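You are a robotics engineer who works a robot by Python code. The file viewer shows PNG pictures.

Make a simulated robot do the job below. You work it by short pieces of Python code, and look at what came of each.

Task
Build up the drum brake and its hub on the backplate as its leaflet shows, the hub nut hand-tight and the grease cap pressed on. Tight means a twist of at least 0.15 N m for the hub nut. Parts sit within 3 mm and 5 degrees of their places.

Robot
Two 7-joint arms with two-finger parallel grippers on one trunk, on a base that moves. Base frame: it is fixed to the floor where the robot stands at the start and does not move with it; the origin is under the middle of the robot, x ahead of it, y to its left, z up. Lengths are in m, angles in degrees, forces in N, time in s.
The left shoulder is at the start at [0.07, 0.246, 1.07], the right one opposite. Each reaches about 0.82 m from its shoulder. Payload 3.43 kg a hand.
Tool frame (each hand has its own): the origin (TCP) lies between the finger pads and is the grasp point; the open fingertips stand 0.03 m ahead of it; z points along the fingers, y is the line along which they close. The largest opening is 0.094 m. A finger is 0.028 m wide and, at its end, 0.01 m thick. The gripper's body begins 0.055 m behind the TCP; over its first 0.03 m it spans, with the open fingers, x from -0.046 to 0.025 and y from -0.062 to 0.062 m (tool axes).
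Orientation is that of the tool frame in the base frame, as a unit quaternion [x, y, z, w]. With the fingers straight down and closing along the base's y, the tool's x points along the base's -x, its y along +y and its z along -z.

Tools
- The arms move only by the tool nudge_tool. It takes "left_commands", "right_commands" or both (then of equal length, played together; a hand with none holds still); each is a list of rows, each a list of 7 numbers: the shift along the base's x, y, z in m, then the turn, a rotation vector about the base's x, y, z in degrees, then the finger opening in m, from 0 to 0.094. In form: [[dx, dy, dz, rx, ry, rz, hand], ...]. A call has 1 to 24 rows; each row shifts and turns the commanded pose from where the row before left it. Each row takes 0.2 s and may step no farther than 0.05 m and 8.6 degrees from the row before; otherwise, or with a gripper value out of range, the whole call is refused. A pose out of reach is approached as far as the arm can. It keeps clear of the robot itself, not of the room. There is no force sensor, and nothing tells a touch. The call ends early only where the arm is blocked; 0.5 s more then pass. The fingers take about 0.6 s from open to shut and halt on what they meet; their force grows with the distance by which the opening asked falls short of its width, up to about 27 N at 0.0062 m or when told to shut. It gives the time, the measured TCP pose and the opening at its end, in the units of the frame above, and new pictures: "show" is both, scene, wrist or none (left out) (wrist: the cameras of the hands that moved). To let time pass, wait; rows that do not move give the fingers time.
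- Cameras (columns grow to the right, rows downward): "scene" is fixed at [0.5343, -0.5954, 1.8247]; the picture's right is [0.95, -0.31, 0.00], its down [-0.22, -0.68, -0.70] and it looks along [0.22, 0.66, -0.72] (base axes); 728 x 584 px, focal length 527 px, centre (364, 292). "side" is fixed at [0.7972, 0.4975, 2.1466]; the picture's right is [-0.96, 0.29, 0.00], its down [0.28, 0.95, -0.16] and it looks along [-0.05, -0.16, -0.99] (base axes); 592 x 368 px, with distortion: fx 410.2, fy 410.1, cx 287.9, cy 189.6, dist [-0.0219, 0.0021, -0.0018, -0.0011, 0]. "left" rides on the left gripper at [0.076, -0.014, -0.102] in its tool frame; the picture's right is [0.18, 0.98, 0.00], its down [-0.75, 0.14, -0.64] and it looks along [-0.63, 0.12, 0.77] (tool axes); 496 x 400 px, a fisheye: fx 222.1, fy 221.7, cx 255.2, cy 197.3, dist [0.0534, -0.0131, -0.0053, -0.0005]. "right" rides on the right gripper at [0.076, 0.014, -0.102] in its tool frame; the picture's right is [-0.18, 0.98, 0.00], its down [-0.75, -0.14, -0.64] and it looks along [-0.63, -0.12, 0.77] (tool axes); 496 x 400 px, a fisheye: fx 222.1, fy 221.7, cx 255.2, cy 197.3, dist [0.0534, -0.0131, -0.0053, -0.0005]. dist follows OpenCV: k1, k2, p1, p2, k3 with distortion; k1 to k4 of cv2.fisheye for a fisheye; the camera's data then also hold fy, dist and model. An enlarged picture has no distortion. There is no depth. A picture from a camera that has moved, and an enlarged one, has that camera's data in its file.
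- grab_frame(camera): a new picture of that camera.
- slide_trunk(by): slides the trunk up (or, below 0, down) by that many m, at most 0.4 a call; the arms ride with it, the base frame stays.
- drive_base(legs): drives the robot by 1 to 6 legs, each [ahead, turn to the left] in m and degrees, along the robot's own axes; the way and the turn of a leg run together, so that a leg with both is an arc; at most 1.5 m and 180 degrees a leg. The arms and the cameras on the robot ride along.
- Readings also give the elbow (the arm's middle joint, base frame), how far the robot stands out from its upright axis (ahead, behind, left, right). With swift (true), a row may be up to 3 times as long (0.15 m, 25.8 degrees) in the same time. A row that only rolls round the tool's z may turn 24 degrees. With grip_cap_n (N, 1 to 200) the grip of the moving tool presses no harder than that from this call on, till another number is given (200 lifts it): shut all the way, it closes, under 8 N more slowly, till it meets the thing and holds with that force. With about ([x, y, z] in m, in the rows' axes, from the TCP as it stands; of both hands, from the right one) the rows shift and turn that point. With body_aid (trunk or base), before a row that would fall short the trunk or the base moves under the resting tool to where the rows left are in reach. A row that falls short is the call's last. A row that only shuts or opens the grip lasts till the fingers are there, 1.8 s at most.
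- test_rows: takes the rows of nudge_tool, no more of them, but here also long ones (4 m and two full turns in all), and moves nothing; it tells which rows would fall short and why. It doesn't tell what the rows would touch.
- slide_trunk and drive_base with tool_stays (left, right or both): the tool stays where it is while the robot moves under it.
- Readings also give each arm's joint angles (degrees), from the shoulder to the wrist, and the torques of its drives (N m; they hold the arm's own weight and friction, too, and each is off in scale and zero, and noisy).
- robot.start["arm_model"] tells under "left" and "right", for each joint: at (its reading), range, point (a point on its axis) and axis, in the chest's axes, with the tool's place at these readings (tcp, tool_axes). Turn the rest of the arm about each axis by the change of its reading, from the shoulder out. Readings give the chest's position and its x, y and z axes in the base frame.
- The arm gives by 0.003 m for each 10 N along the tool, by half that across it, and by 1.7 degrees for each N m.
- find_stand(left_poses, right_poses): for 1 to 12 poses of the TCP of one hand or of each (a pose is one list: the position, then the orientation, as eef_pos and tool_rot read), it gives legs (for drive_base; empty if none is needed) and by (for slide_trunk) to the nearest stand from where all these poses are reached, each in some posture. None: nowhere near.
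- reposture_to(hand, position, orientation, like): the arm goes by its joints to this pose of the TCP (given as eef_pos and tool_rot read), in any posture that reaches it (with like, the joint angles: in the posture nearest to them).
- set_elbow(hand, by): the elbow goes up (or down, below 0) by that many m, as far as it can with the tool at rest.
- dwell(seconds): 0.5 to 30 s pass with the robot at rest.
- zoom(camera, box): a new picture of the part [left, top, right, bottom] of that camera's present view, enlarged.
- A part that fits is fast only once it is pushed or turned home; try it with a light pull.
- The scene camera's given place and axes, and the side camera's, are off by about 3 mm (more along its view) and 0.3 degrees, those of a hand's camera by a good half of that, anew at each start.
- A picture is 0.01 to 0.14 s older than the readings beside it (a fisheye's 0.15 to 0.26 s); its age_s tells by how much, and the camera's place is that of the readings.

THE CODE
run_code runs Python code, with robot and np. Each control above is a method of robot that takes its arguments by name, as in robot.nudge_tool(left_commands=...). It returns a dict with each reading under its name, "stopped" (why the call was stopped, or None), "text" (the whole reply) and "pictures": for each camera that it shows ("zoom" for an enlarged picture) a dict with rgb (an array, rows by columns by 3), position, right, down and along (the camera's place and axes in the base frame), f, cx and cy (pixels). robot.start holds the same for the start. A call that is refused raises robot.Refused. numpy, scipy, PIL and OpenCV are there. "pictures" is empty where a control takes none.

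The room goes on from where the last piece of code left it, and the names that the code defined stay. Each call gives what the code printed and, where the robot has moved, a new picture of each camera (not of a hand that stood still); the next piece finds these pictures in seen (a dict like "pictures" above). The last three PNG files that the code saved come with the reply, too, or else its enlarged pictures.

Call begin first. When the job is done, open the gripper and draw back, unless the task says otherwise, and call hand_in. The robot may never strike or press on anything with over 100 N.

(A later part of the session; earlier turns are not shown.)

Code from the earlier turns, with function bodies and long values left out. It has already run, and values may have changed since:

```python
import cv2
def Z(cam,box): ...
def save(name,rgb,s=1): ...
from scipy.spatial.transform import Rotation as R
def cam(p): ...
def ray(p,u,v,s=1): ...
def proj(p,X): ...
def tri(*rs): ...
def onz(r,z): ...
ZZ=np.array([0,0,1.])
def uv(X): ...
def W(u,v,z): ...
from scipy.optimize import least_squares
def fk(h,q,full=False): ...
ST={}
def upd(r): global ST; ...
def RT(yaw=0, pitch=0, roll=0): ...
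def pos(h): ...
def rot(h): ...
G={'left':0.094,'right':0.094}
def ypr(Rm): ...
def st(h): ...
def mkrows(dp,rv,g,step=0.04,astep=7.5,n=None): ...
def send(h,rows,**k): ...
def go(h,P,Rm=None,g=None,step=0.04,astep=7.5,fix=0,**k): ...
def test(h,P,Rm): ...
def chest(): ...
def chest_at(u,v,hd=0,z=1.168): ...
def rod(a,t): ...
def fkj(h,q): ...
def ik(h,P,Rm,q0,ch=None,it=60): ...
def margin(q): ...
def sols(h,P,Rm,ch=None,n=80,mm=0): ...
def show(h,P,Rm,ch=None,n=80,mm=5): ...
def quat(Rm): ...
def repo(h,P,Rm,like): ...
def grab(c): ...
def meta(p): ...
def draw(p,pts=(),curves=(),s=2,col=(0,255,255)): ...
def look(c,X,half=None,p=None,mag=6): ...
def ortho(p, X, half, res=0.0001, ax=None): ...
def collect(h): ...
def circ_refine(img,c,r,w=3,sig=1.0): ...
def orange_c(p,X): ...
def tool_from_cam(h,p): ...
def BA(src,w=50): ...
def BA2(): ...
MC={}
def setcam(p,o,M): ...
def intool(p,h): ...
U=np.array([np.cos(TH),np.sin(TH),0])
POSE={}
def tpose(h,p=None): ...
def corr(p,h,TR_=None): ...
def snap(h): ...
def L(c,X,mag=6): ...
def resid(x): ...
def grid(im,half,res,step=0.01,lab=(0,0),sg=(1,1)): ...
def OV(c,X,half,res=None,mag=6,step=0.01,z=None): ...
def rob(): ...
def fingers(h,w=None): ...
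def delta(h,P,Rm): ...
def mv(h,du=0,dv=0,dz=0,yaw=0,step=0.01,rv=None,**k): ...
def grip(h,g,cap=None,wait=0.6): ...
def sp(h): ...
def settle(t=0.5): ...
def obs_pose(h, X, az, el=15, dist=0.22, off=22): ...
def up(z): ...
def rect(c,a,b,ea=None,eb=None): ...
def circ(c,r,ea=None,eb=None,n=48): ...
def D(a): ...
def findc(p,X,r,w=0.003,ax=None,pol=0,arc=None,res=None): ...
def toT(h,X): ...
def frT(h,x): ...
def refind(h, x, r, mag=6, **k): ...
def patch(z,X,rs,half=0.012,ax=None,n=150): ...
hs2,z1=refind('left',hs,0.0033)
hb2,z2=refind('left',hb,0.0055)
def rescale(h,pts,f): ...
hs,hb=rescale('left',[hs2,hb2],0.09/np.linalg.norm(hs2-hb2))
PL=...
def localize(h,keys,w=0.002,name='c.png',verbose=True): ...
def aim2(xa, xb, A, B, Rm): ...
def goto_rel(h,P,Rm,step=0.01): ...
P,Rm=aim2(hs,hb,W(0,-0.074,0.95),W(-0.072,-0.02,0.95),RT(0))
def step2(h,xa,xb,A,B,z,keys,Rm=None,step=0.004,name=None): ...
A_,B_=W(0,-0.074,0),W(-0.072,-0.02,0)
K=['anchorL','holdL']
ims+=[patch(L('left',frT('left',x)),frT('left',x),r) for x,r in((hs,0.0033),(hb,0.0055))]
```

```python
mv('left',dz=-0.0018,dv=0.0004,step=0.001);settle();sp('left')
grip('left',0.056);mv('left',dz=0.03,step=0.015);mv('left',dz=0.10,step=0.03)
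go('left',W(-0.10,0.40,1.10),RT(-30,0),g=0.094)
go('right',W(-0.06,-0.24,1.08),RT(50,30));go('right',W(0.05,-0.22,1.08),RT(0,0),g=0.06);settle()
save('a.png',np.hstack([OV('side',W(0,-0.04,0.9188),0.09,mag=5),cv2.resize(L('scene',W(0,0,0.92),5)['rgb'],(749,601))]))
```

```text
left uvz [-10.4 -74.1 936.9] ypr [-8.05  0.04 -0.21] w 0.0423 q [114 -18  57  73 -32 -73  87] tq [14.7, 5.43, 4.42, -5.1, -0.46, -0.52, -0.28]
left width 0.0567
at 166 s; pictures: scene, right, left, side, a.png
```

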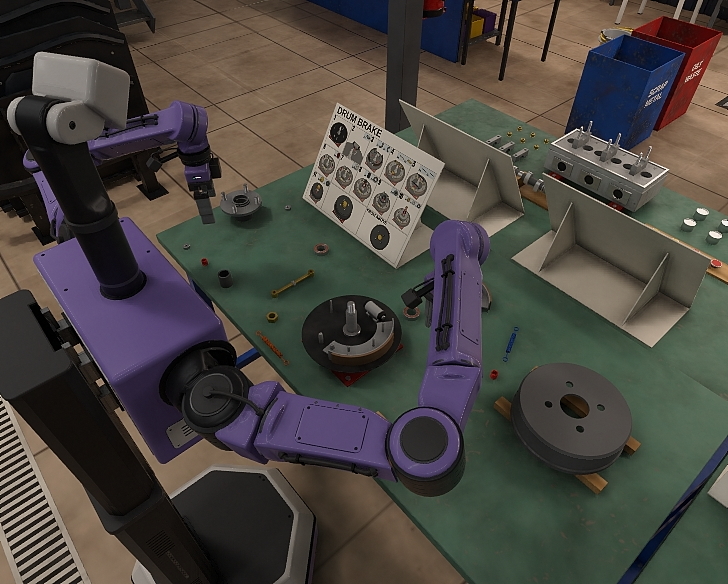

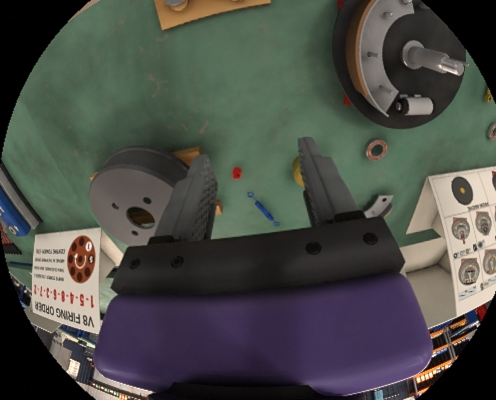

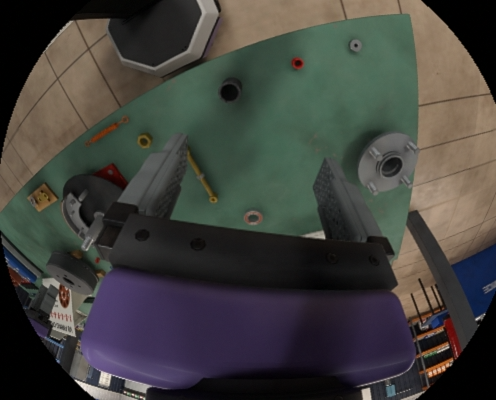

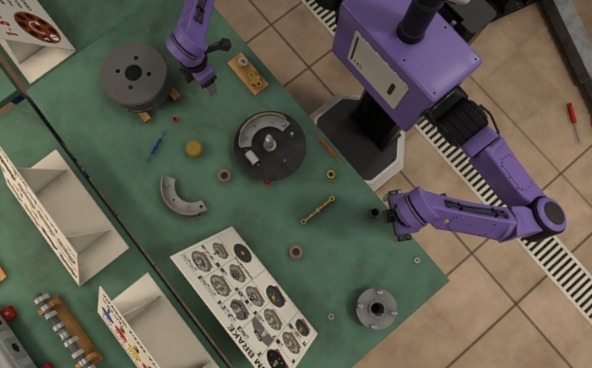

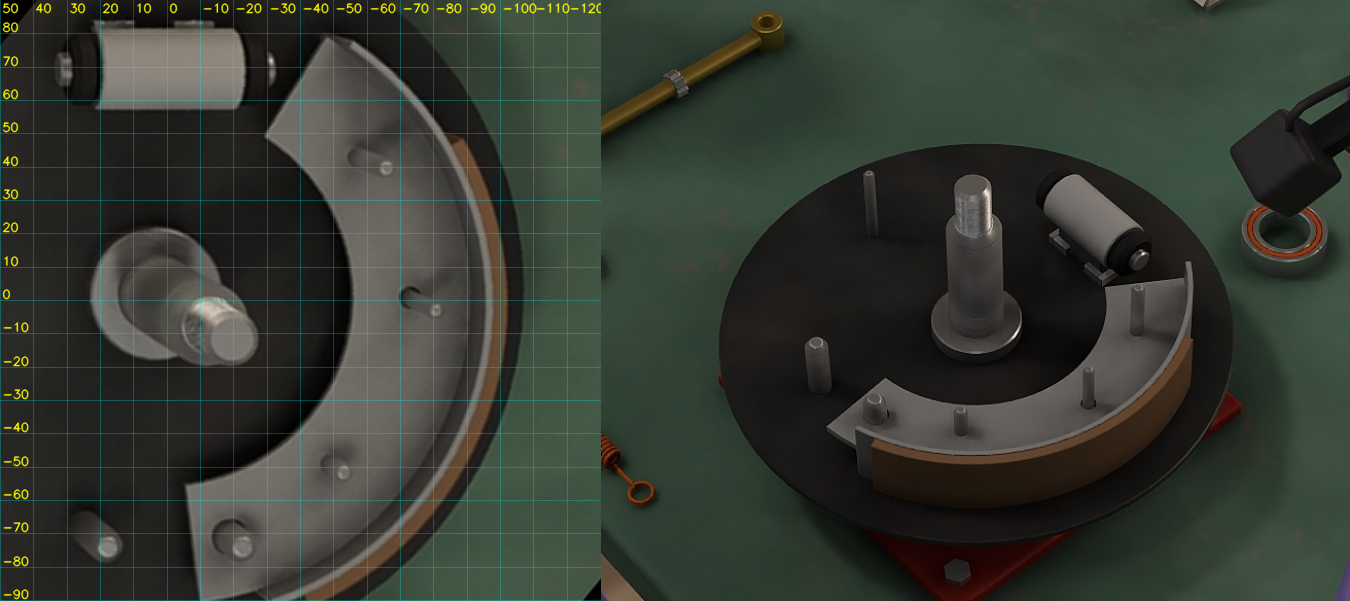

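```python
r=upd(robot.drive_base(legs=[[0.17,0]]));rob()
cA=W(0.267,-0.0625,0);g=cA+0.0766*D(8)
test('right',g+0.886*ZZ,RT(-82))
go('right',g+1.02*ZZ,RT(-82),g=0.060);go('right',g+0.925*ZZ,RT(-82),fix=1);settle();sp('right')
zw=0.8688
a=findc(L('right',W(0.341,-0.062,zw)),W(0.341,-0.062,zw),0.0033);b=findc(L('right',W(0.2865,0.01,zw)),W(0.2865,0.01,zw),0.0055);print(uv(a),uv(b),np.linalg.norm(a-b))
save('a.png',OV('right',W(0.32,-0.04,0.8688),0.07,mag=2))
```

```text
robot u,v [-0.267  0.077] heading 0.1 chest z 1.1696
every row is in reach
right uvz [341.7 -52.6 925.8] ypr [-81.69   0.15   0.13] w 0.0599 q [ 95  23  72  68 -53 -92 152] tq [20.04, -0.16, 7.76, -0.76, -0.23, 0.0, -0.08]
[ 0.3397 -0.0628  0.8688] [0.2858 0.0091 0.8688] 0.08985600035612547
at 172 s; pictures: scene, right, left, side, a.png
```

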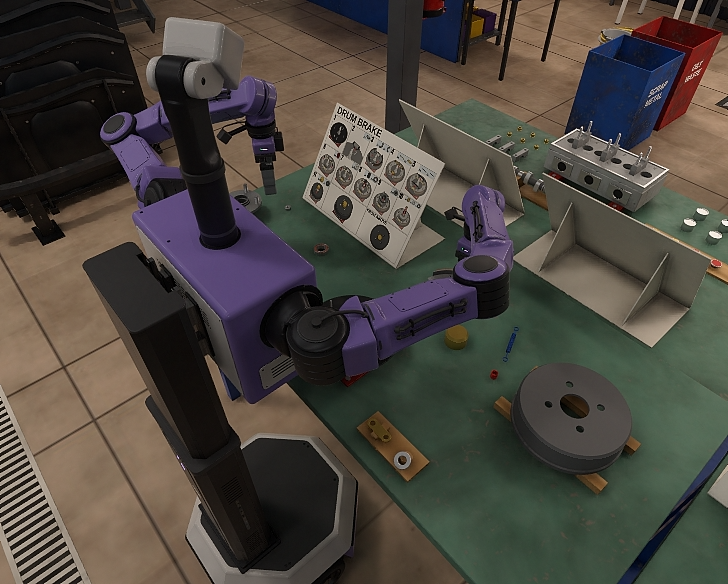

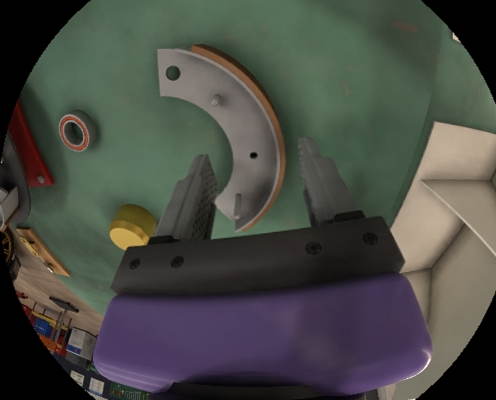

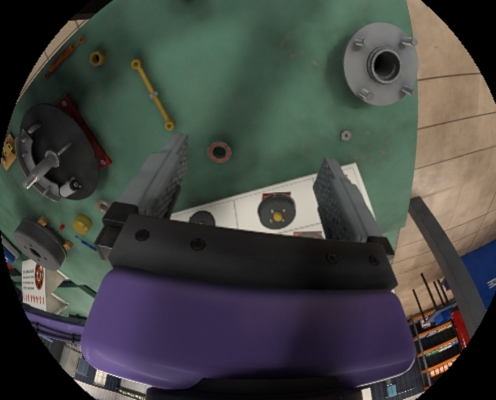

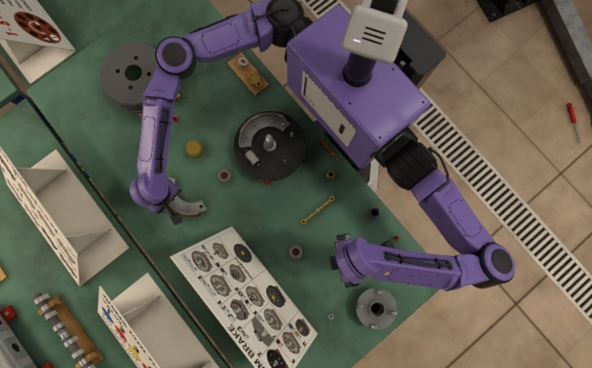

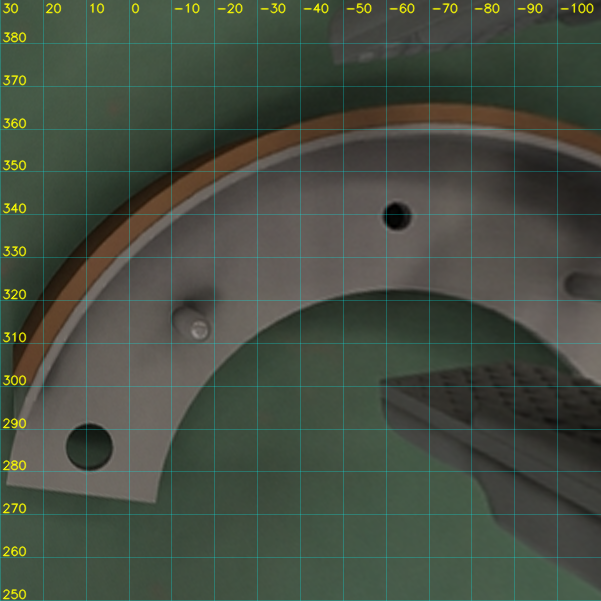

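```python
cA=W(0.2662,-0.0628,0);g=cA+0.0766*D(8)
go('right',g+0.887*ZZ,RT(-82),step=0.015,fix=1);settle();sp('right')
grip('right',0.0,cap=200);sp('right')
hs=toT('right',findc(L('right',a),a,0.0033));hb=toT('right',findc(L('right',b),b,0.0055));print(hs*1000,hb*1000,np.linalg.norm(hs-hb))
mv('right',dz=0.03);go('right',g+1.0*ZZ,RT(-82));go('right',W(0.27,-0.10,1.07),RT(-40));settle();sp('right')
hs2,z1=refind('right',hs,0.0033);hb2,z2=refind('right',hb,0.0055);print(hs2*1000,hb2*1000,np.linalg.norm(hs2-hb2))
hs,hb=rescale('right',[hs2,hb2],0.09/np.linalg.norm(hs2-hb2));print(hs*1000,hb*1000)
save('a.png',np.hstack([patch(z1,frT('right',hs2),0.0033),patch(z2,frT('right',hb2),0.0055)]))
r=upd(robot.drive_base(legs=[[-0.18,0]]));rob()
A_,B_=W(0,0.074,0),W(-0.072,0.02,0)
P,Rm=aim2(hs,hb,A_+0.96*ZZ,B_+0.96*ZZ,RT(0));print(uv(P),ypr(Rm))
go('right',P+0.09*ZZ,Rm);go('right',P,Rm,step=0.02,fix=1);settle();sp('right')
localize('right',['anchorR','spindle','holdR'])
print(uv(frT('right',hs))*1000,uv(frT('right',hb))*1000)
```

```text
right uvz [342.2 -52.4 886.9] ypr [-81.61   0.19   0.05] w 0.0599 q [ 92  22  70  66 -55 -87 150] tq [19.75, 0.65, 7.3, -1.12, -0.32, 0.05, -0.07]
right width 0.0425
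right uvz [342.5 -52.3 887.1] ypr [-81.63   0.18  -0.06] w 0.0425 q [ 92  21  70  65 -55 -87 150] tq [19.73, 0.38, 7.26, -1.17, -0.16, -0.06, -0.12]
[-9.6211 -3.4924 18.3212] [ 68.5515 -46.9418  18.1222] 0.08943629017350864
right uvz [ 271.2  -99.3 1070.1] ypr [-39.97   0.14   0.39] w 0.0422 q [ 108   41   81   92  -40 -113  126] tq [17.75, -0.19, 9.67, -1.75, -0.25, -0.02, -0.15]
[-9.7011 -3.4924 18.3212] [ 68.4915 -46.9818  18.1222] 0.08947320747984198
[-10.2179  -3.5944  19.0389] [ 68.4351 -47.3399  18.8388]
robot u,v [-0.443  0.079] heading 0.4 chest z 1.1694
[-0.0106  0.0762  0.9789] [ 7.7878 -0.      0.    ]
right uvz [-10.9  76.5 977.7] ypr [ 7.85 -0.06  0.04] w 0.0422 q [  94   22   86  103  -54 -105  106] tq [17.03, 0.76, 9.28, 0.13, -0.26, 0.09, -0.1]
loc right [-11.1  76.5 978. ] [ 7.83 -0.08  0.06] corr [-0.14 -0.1   0.32] {'anchorR': 0.07, 'spindle': 0.2, 'holdR': 0.23}
[ -0.4675  74.2992 958.9837] [-72.4227  20.2401 959.2441]
at 187 s; pictures: scene, right, left, side, a.png, c.png
```

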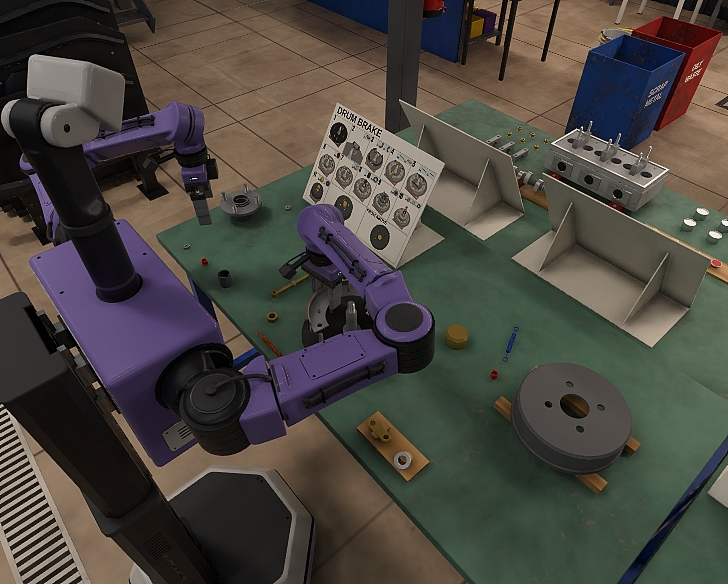

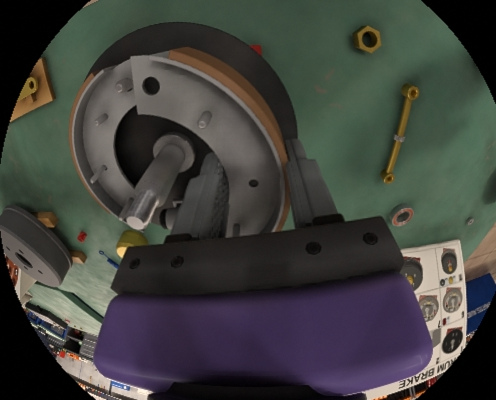

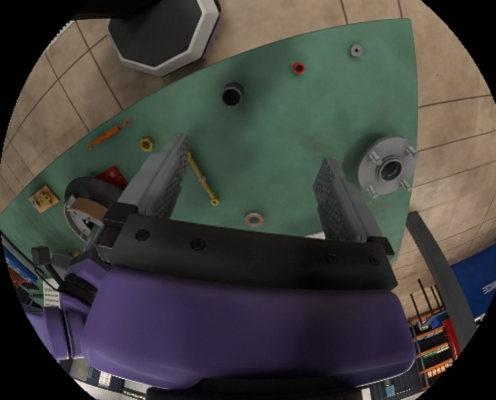

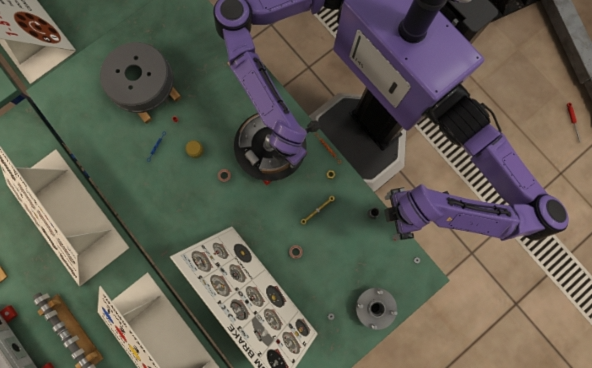

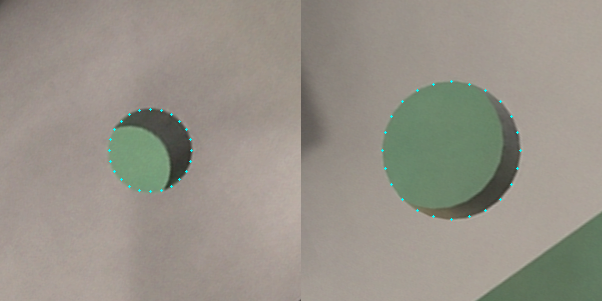

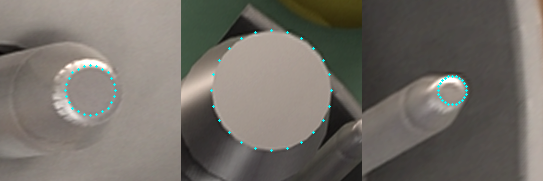

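```python
K=['anchorR','spindle','holdR']
step2('right',hs,hb,A_,B_,0.948,K)
step2('right',hs,hb,A_,B_,0.940,K,step=0.002)
ims=[patch(L('right',frT('right',x)),frT('right',x),r) for x,r in((hs,0.0033),(hb,0.0055))]
save('a.png',np.hstack(ims))
```

```text
loc right [-11.4  75.4 967.9] [ 7.73 -0.13  0.04] corr [-0.68 -0.37  0.4 ] {'anchorR': 0.06, 'spindle': 0.19, 'holdR': 0.21}
   err a [-0.84 -0.8   0.81] b [-0.89 -0.73  1.16] tq [16.66, 0.71, 9.2, -0.35, -0.28, 0.0, -0.14]
loc right [-10.   76.2 959.2] [ 7.73 -0.03  0.05] corr [-0.26  0.44  0.08] {'anchorR': 0.15, 'spindle': 0.18, 'holdR': 0.3}
   err a [ 0.61 -0.01  0.16] b [0.56 0.06 0.37] tq [17.06, 0.93, 9.58, 0.1, -0.28, 0.04, -0.15]
at 190 s; pictures: scene, right, side, a.png
```

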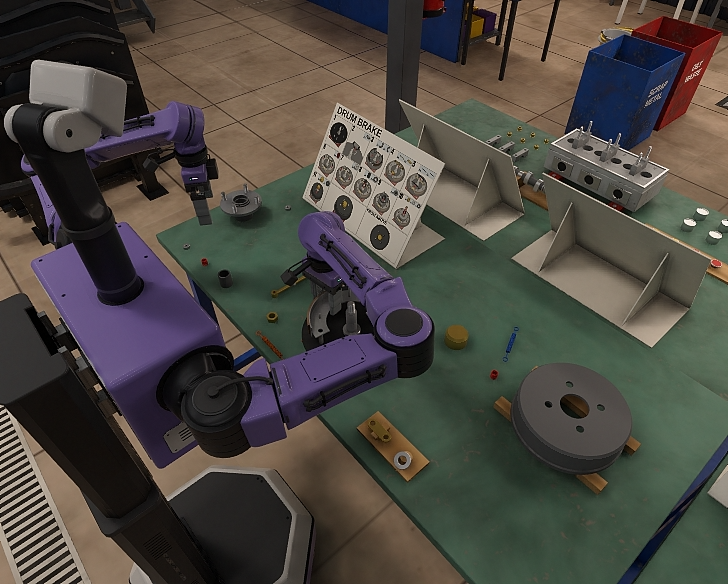

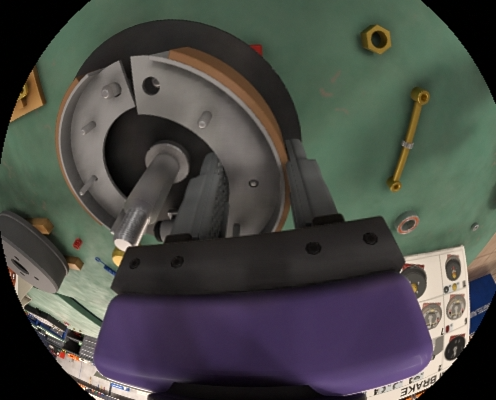

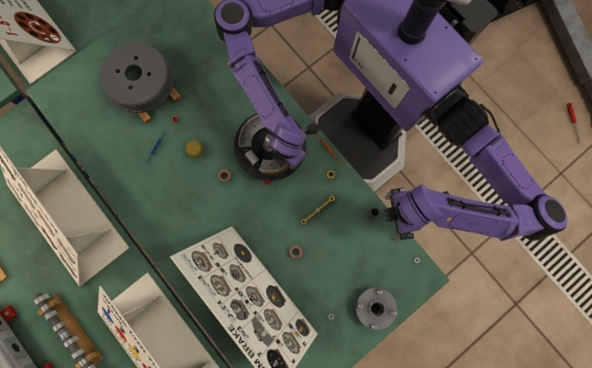

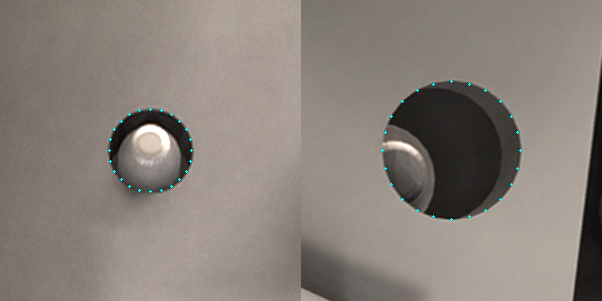

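```python
def step2(h,xa,xb,A,B,z,keys,Rm=None,step=0.004,name=None,gain=0.7):
    A=np.array([A[0],A[1],z]);B=np.array([B[0],B[1],z]);T,Rt=POSE[h]
    P,R2=aim2(xa,xb,A,B,Rt if Rm is None else Rm)
    P[:2]=T[:2]+gain*(P-T)[:2];R2=R.from_rotvec(gain*R.from_matrix(R2@Rt.T).as_rotvec()).as_matrix()@Rt
    goto_rel(h,P,R2,step);settle();localize(h,keys,name=name)
    print('   err a',((uv(frT(h,xa))-uv(A))*1000).round(2),'b',((uv(frT(h,xb))-uv(B))*1000).round(2),'tq',ST[h+'_joint torques'])
K=['anchorR','holdR']
step2('right',hs,hb,A_,B_,0.933,K,step=0.003)
step2('right',hs,hb,A_,B_,0.926,K,step=0.002)
ims=[patch(L('right',frT('right',x)),frT('right',x),r) for x,r in((hs,0.0033),(hb,0.0055))]
step2('right',hs,hb,A_,B_,0.9195,K,step=0.002)
ims+=[patch(L('right',frT('right',x)),frT('right',x),r) for x,r in((hs,0.0033),(hb,0.0055))]
save('a.png',np.hstack(ims))
```

```text
loc right [-10.7  76.5 951. ] [ 7.83 -0.1   0.08] corr [-0.11 -0.21 -1.12] {'anchorR': 0.1, 'holdR': 0.13}
   err a [-0.15  0.36 -1.09] b [-0.1   0.3  -0.82] tq [17.01, 0.65, 9.08, 0.06, -0.28, -0.05, -0.06]
loc right [-10.4  75.8 945.6] [ 7.8  -0.13  0.07] corr [-0.06 -0.   -0.23] {'anchorR': 0.09, 'holdR': 0.1}
   err a [ 0.13 -0.31  0.56] b [ 0.15 -0.33  0.88] tq [16.65, 0.51, 9.82, 0.48, -0.18, 0.06, -0.14]
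loc right [-10.1  75.8 938.4] [ 7.73 -0.03  0.07] corr [ 0.08 -0.51 -0.22] {'anchorR': 0.07, 'holdR': 0.07}
   err a [ 0.49 -0.41 -0.11] b [ 0.43 -0.34  0.08] tq [16.61, 1.64, 9.74, 0.21, -0.42, 0.06, -0.12]
at 195 s; pictures: scene, right, side, a.png
```

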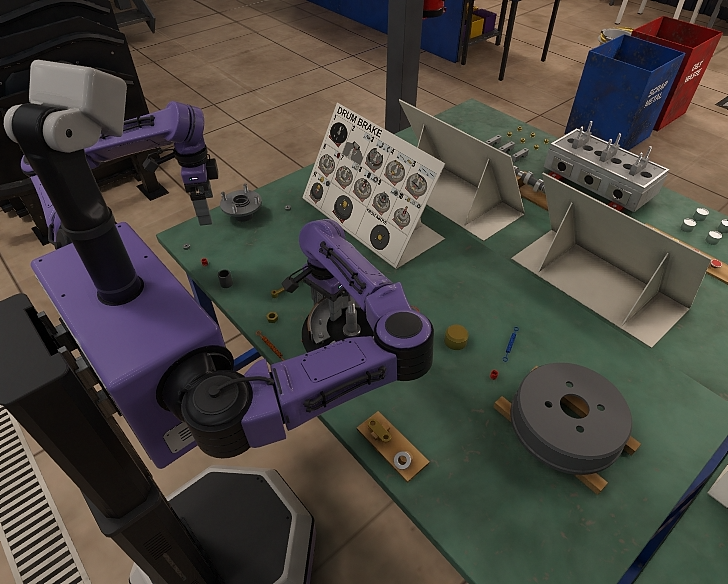

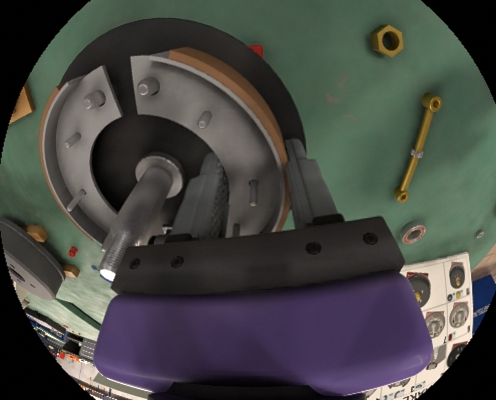

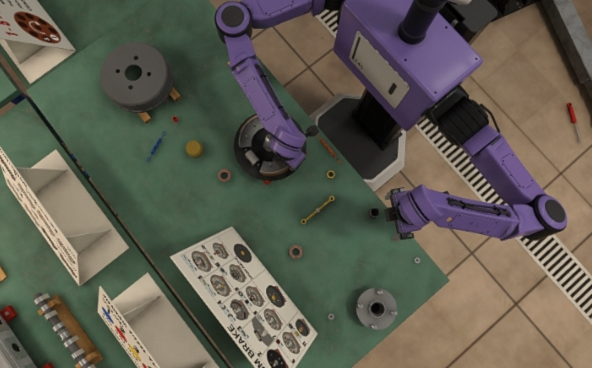

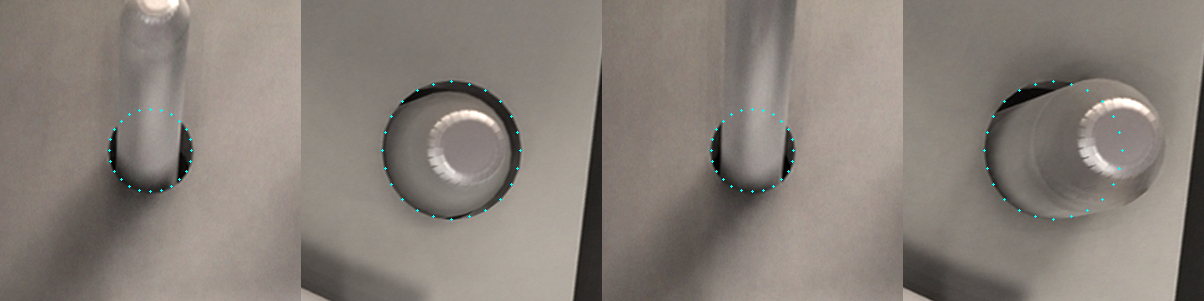

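```python
mv('right',dz=-0.0009,du=-0.0003,step=0.001);settle()
grip('right',0.056);mv('right',dz=0.03,step=0.015);mv('right',dz=0.08,step=0.03)
guess={'longL':W(0.042,0.058,0.9473),'longR':W(0.042,-0.058,0.9473),'shortL':W(-0.0495,0.0498,0.932),'shortR':W(-0.0495,-0.0498,0.932)}
RY={k:[] for k in guess};ims=[]
for (u,v,z,y) in[(0.06,0,1.05,0),(-0.03,0,1.06,0)]:
    go('right',W(u,v,z),RT(y),g=0.094);settle();localize('right',['anchorL','anchorR','spindle','holdL','holdR'],name=None)
    row=[]
    for k,X in guess.items():
        z_=L('right',X);Y=findc(z_,X,0.00125,0.002);o=cam(z_)[0];RY[k].append((o,(Y-o)/np.linalg.norm(Y-o)));row.append(patch(z_,Y,0.00125,0.008,n=90));print(k,uv(Y)*1000)
    ims.append(np.hstack(row))
for k in guess: X,e=tri(*RY[k]);print(k,uv(X)*1000,e)
save('a.png',np.vstack(ims))
```

```text
right width 0.0566
out of view right
out of view right
loc right [  60.3    1.  1050.5] [-0.02  0.05 -0.72] corr [ 0.41  0.06 -0.05] {'spindle': 0.05, 'holdL': 0.09, 'holdR': 0.02}
longL [ 42.68  57.28 947.3 ]
longR [ 42.76 -57.8  947.3 ]
shortL [-49.74  49.58 932.  ]
shortR [-49.16 -49.94 932.  ]
loc right [ -28.1   -0.8 1060.2] [-0.05 -0.06  0.44] corr [-0.3   0.14 -0.05] {'anchorL': 0.06, 'anchorR': 0.06, 'spindle': 0.11, 'holdL': 0.5, 'holdR': 0.12}
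longL [ 42.84  57.3  947.3 ]
longR [ 42.78 -57.96 947.3 ]
shortL [-49.56  49.54 932.  ]
shortR [-49.54 -49.6  932.  ]
longL [ 42.5624  57.2081 947.7026] [0.01, 0.01]
longR [ 42.7875 -57.8963 947.2535] [0.08, 0.08]
shortL [-49.6724  49.488  932.4623] [0.02, 0.02]
shortR [-49.2943 -50.024  931.0976] [0.18, 0.18]
at 202 s; pictures: scene, right, side, a.png
```

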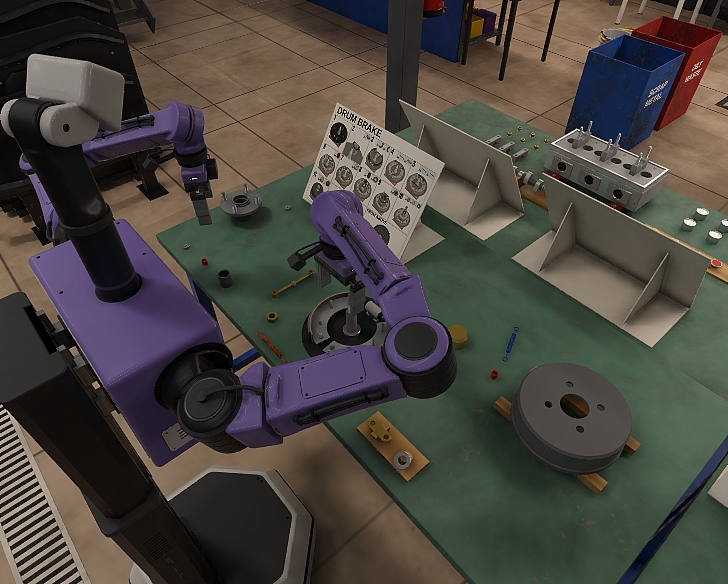

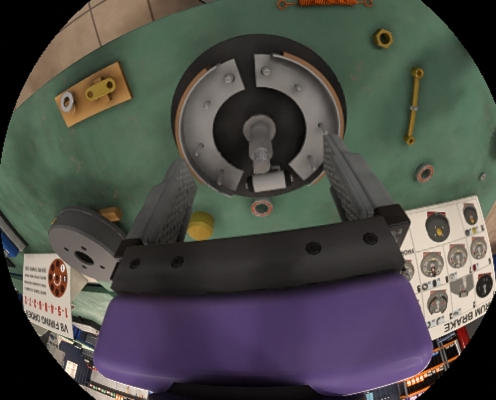

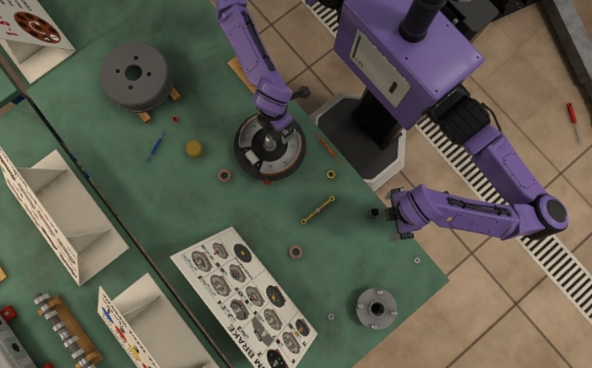

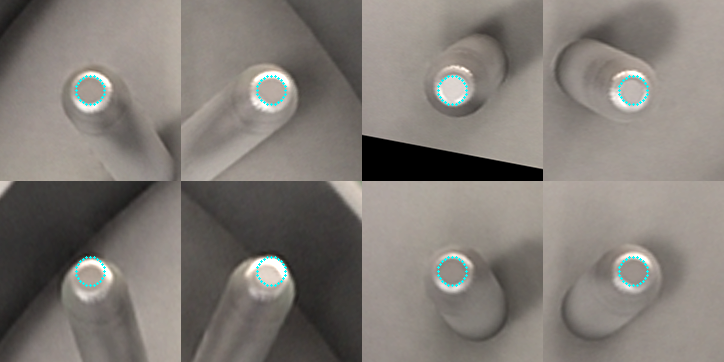

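```python
PL.update({'longL':(W(0.0427,0.0573,0.9474),0.00115),'longR':(W(0.0428,-0.0579,0.9474),0.00115),'shortL':(W(-0.0496,0.0495,0.932),0.00115),'shortR':(W(-0.0494,-0.0498,0.932),0.00115)})
go('right',W(-0.02,-0.25,1.08),RT(0))
go('left',W(0.0,0.25,1.02),RT(0),g=0.04);go('left',W(-0.008,0.25,0.94),RT(0));settle();sp('left')
save('a.png',OV('left',W(0.01,0.25,0.865),0.07,res=0.00014,mag=2.2))
e1=findc(L('left',W(-0.048,0.25,0.865)),W(-0.048,0.25,0.865),0.0065);e2=findc(L('left',W(0.068,0.25,0.865)),W(0.068,0.25,0.865),0.0065);print(uv(e1),uv(e2),np.linalg.norm(e1-e2))
save('b.png',np.hstack([patch(L('left',e),e,[0.0032,0.0065]) for e in(e1,e2)]))
```

```text
left uvz [ -7.8 250.7 939.2] ypr [-0.13  0.03 -0.1 ] w 0.0407 q [121  43  49 118 -56 -75  84] tq [13.12, -1.2, 6.32, -2.09, 0.09, 0.0, -0.03]
[-0.0459  0.2502  0.865 ] [0.0674 0.2489 0.865 ] 0.11328723140760392
at 207 s; pictures: scene, right, left, side, a.png, b.png
```

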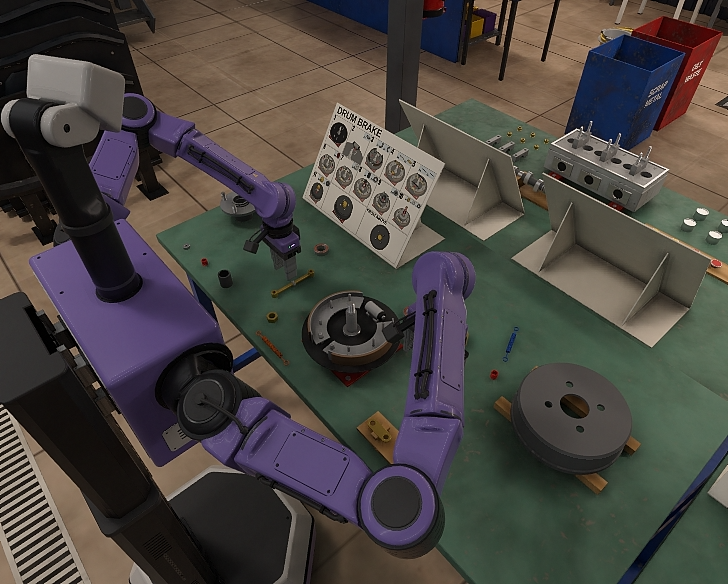

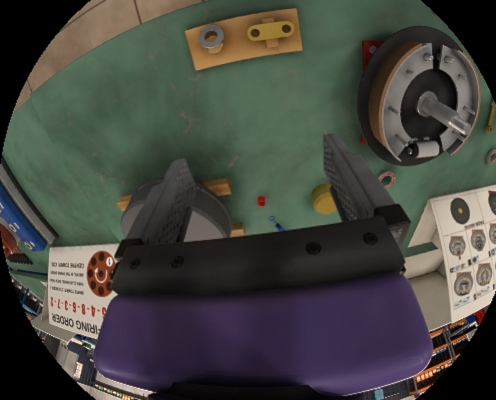

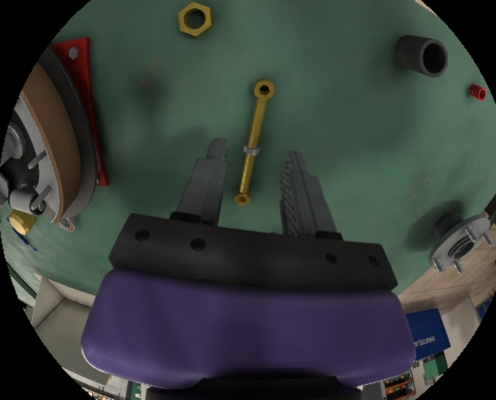

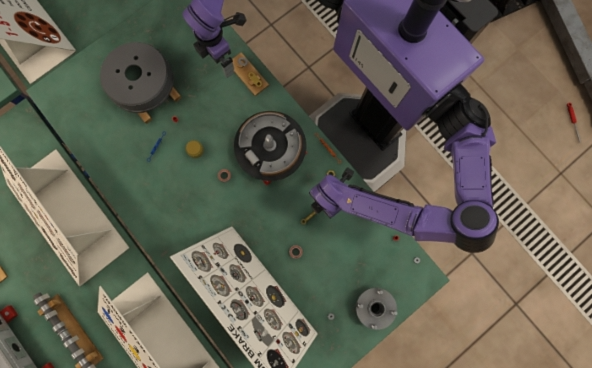

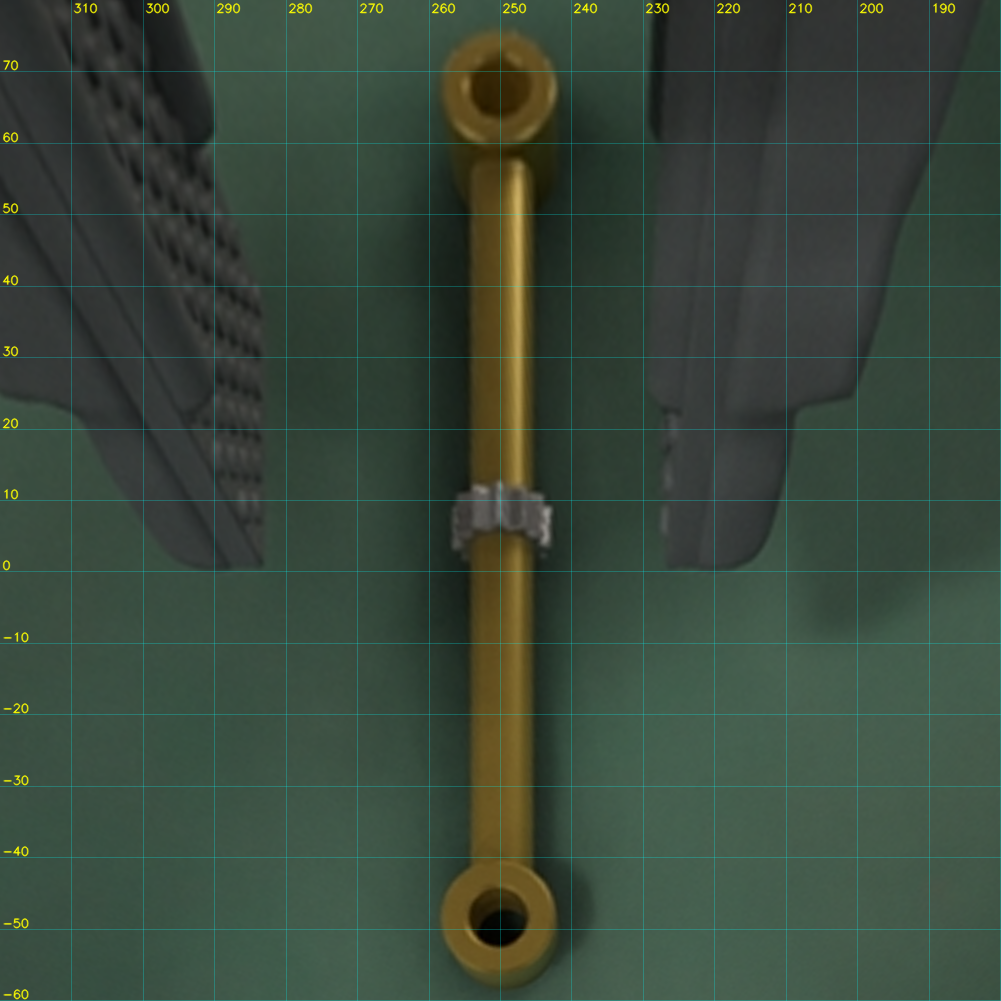

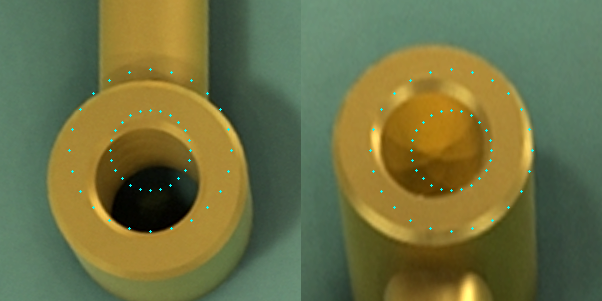

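```python
go('left',W(0.0295,0.2502,0.905),RT(0),g=0.026,fix=1);go('left',W(0.0295,0.2502,0.8835),RT(0),step=0.008,fix=1);settle();sp('left')
grip('left',0.0,cap=200);sp('left')
X=W(-0.0483,0.2503,0.865);z=L('left',X);e1=findc(z,X,0.0042,0.002);ea=toT('left',e1);print(ea*1000)
ims=[patch(z,e1,[0.0042,0.008])]
mv('left',dz=0.02);mv('left',dz=0.08,step=0.03);settle();sp('left')
ea2,z=refind('left',ea,0.0042,w=0.002);print(ea2*1000);ims.append(patch(z,frT('left',ea2),[0.0042,0.008]))
save('a.png',np.hstack(ims))
```

```text
left uvz [ 30.  250.1 883. ] ypr [-0.08 -0.04  0.02] w 0.0265 q [111  38  49 107 -61 -70  79] tq [14.36, -0.99, 6.68, -1.62, 0.07, -0.01, -0.1]
left width 0.008
left uvz [ 29.8 249.8 883.5] ypr [-0.09 -0.03  0.02] w 0.008 q [111  38  49 107 -61 -70  79] tq [13.75, -0.92, 6.65, -1.51, -0.03, 0.06, -0.03]
[77.8942 -0.3569 18.5661]
left uvz [ 30.5 250.4 982. ] ypr [-0.15  0.05 -0.01] w 0.008 q [122  41  53 109 -47 -82  80] tq [13.42, -1.77, 6.96, -2.48, 0.05, 0.06, -0.05]
[77.8942 -0.2969 18.5661]
at 214 s; pictures: scene, left, side, a.png
```

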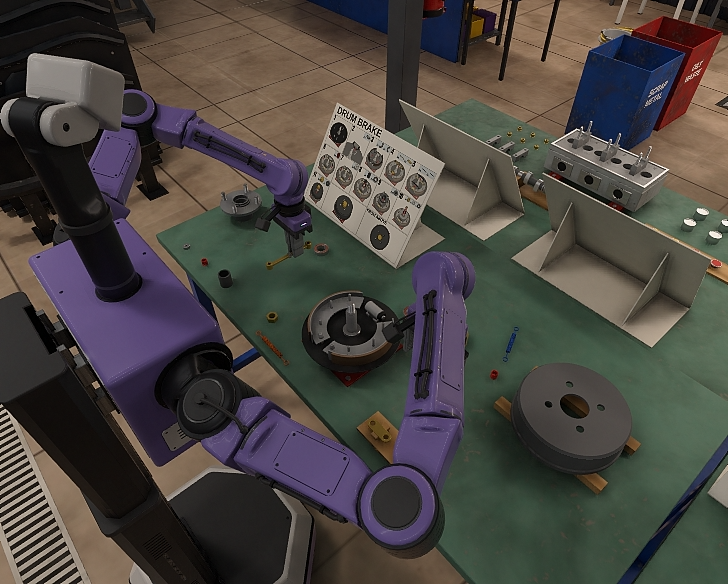

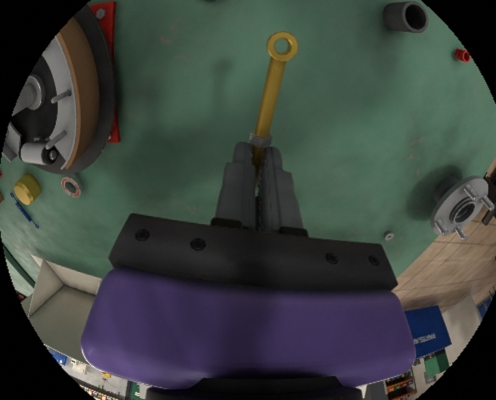

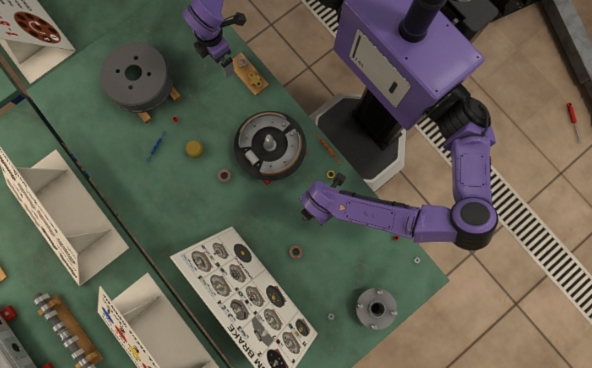

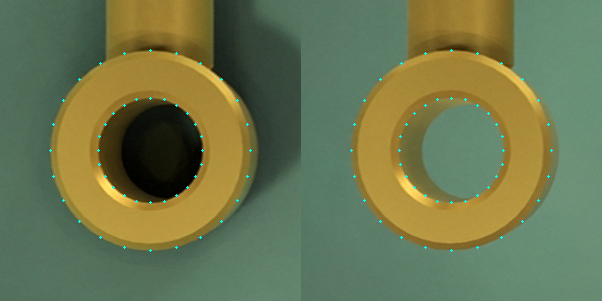

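```python
ea=ea2;eb=np.array([ea[0]-0.116,0.0001,ea[2]])
A_,B_=PL['longL'][0].copy(),PL['longR'][0].copy();A_[2]=B_[2]=0
P,Rm=obs_pose('right',W(0.04,-0.06,0.94),75,15,0.30,15);print(uv(P),ypr(Rm))
go('right',P+np.array([0,0,0.05]),Rm,g=0.094);go('right',P,Rm);sp('right')
P,Rm=aim2(ea,eb,A_+0.970*ZZ,B_+0.970*ZZ,RT(-90));print(uv(P),ypr(Rm))
go('left',W(0.03,0.2,1.06),RT(-60));go('left',P+0.07*ZZ,Rm);go('left',P,Rm,step=0.02,fix=1);settle();sp('left')
K=['anchorL','anchorR','holdL','shortL','spindle']
localize('left',K)
print(uv(frT('left',ea))*1000,uv(frT('left',eb))*1000)
step2('left',ea,eb,A_,B_,0.965,K)
snap('right');z=L('right',W(0.043,-0.058,0.95));save('a.png',draw(z,curves=[circ(frT('left',eb),0.008),circ(PL['longR'][0],0.0012)],s=1.5)[::-1,::-1])
save('b.png',patch(L('left',frT('left',ea)),frT('left',ea),0.0042))
```

```text
[ 0.0119 -0.2184  1.0109] [75. 50.  0.]
right uvz [  10.9 -217.8 1009. ] ypr [74.86 49.67  0.19] w 0.0942 q [100  91  74 113 -28 -68 -49] tq [9.04, -0.83, 7.84, 0.26, 0.31, 0.32, -0.2]
[ 0.0428 -0.0202  0.9886] [-90.1463  -0.       0.    ]
left uvz [ 41.5 -19.7 988.7] ypr [-90.06   0.07   0.04] w 0.008 q [104  -2  75  72 -43 -95  10] tq [15.94, 1.76, 7.09, -2.49, 0.02, 0.0, -0.05]
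loc left [ 41.7 -19.8 988.8] [-90.06   0.05   0.07] corr [ 0.26 -0.04  0.06] {'anchorL': 0.16, 'anchorR': 0.21, 'holdL': 0.24, 'shortL': 0.17, 'spindle': 0.22}
[ 41.5103  58.0508 970.1328] [ 41.794  -57.9495 970.2391]
loc left [ 43.6 -20.6 984.1] [-90.16   0.09   0.04] corr [-0.03  0.21 -0.16] {'anchorL': 0.09, 'anchorR': 0.26, 'holdL': 0.18, 'shortL': 0.06, 'spindle': 0.2}
   err a [ 0.84 -0.03  0.44] b [ 0.82 -0.83  0.62] tq [15.92, 2.06, 6.99, -2.64, 0.02, 0.0, -0.05]
at 225 s; pictures: scene, right, left, side, c.png, a.png, b.png
```

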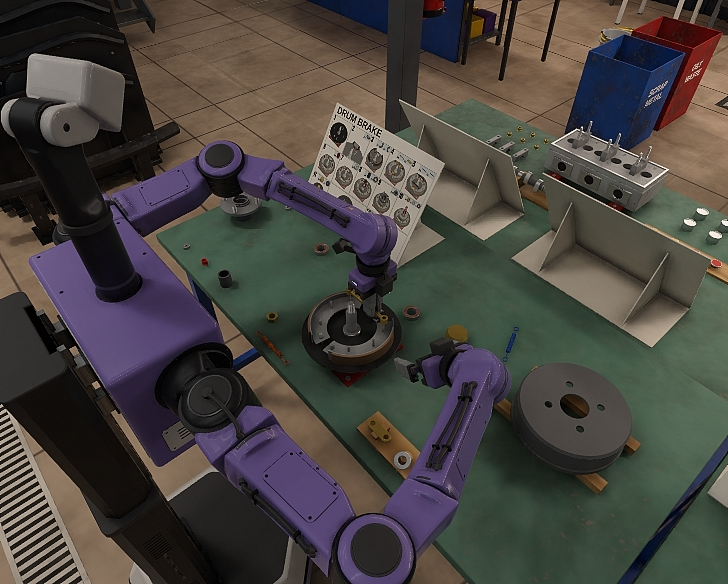

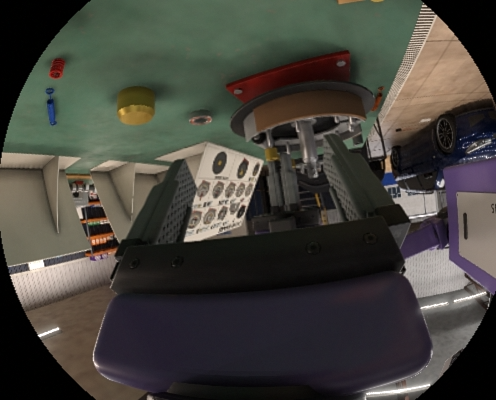

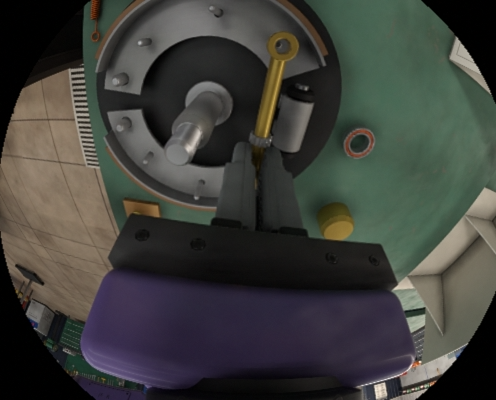

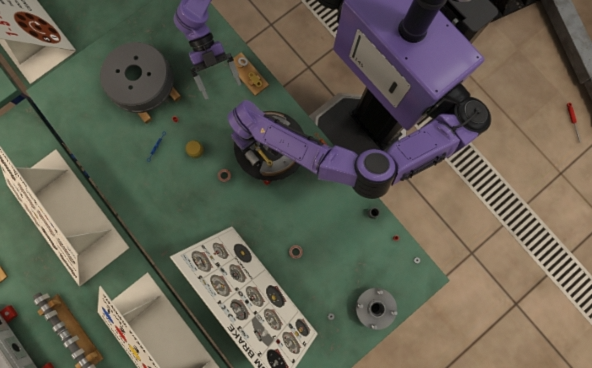

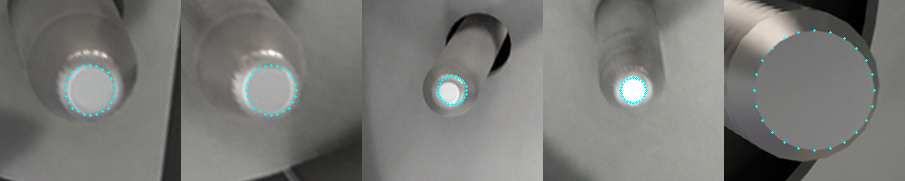

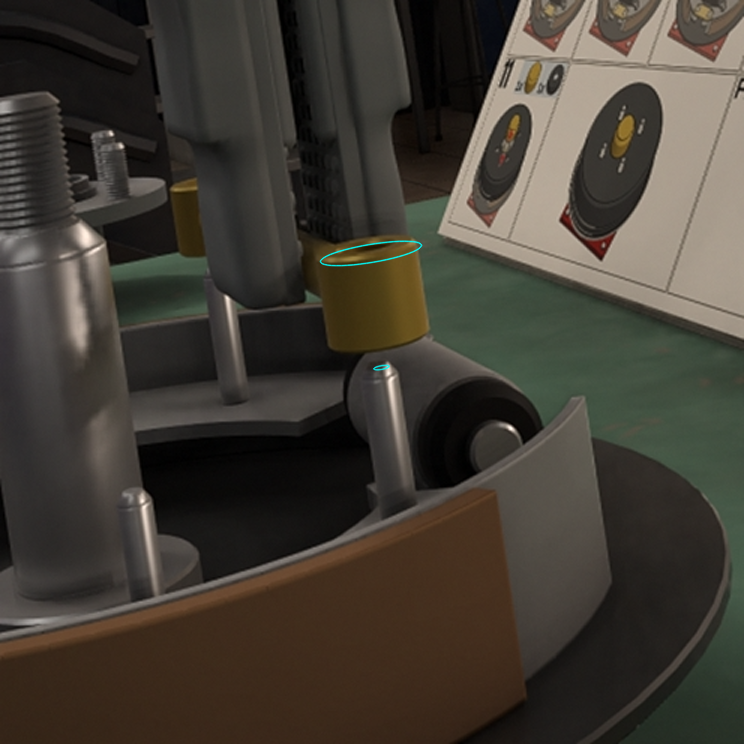

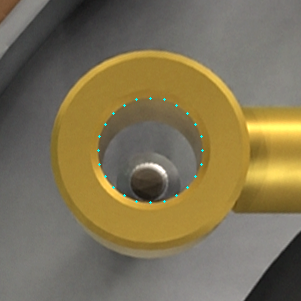

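```python
K=['anchorL','anchorR','holdL','shortL']
off=-0.0005*U
step2('left',ea,eb,A_+off,B_+off,0.957,K,step=0.002)
step2('left',ea,eb,A_+off,B_+off,0.947,K,step=0.003)
step2('left',ea,eb,A_+off,B_+off,0.939,K,step=0.003)
snap('right');z=L('right',W(0.043,-0.04,0.94));save('a.png',up(z),1.5)
save('b.png',L('left',W(0.05,0.02,0.93),3)['rgb'],1.5)
```

```text
loc left [ 42.  -20.2 975.5] [-90.11   0.02  -0.04] corr [ 0.26 -0.03 -0.68] {'anchorL': 0.16, 'anchorR': 0.15, 'holdL': 0.13, 'shortL': 0.13}
   err a [-0.34  0.34 -0.08] b [-0.27 -0.46 -0.04] tq [16.06, 1.59, 7.01, -2.58, 0.09, -0.01, -0.06]
loc left [ 42.5 -20.8 966.1] [-90.11   0.08  -0.02] corr [ 1.16  0.19 -0.33] {'anchorL': 0.19, 'anchorR': 0.11, 'holdL': 0.16, 'shortL': 0.13}
   err a [ 0.15 -0.24  0.4 ] b [ 0.22 -1.04  0.56] tq [16.2, 1.43, 7.08, -2.41, 0.02, -0.03, -0.06]
loc left [ 42.  -20.6 958.2] [-90.52  -0.31   0.34] corr [ 0.74 -0.6  -0.29] {'anchorL': 0.27, 'anchorR': 0.09, 'holdL': 0.3, 'shortL': 0.21}
   err a [0.37 0.06 1.05] b [-0.39 -0.74  0.44] tq [16.37, 1.22, 6.87, -2.67, -0.03, -0.09, -0.07]
at 231 s; pictures: scene, left, side, a.png, b.png
```

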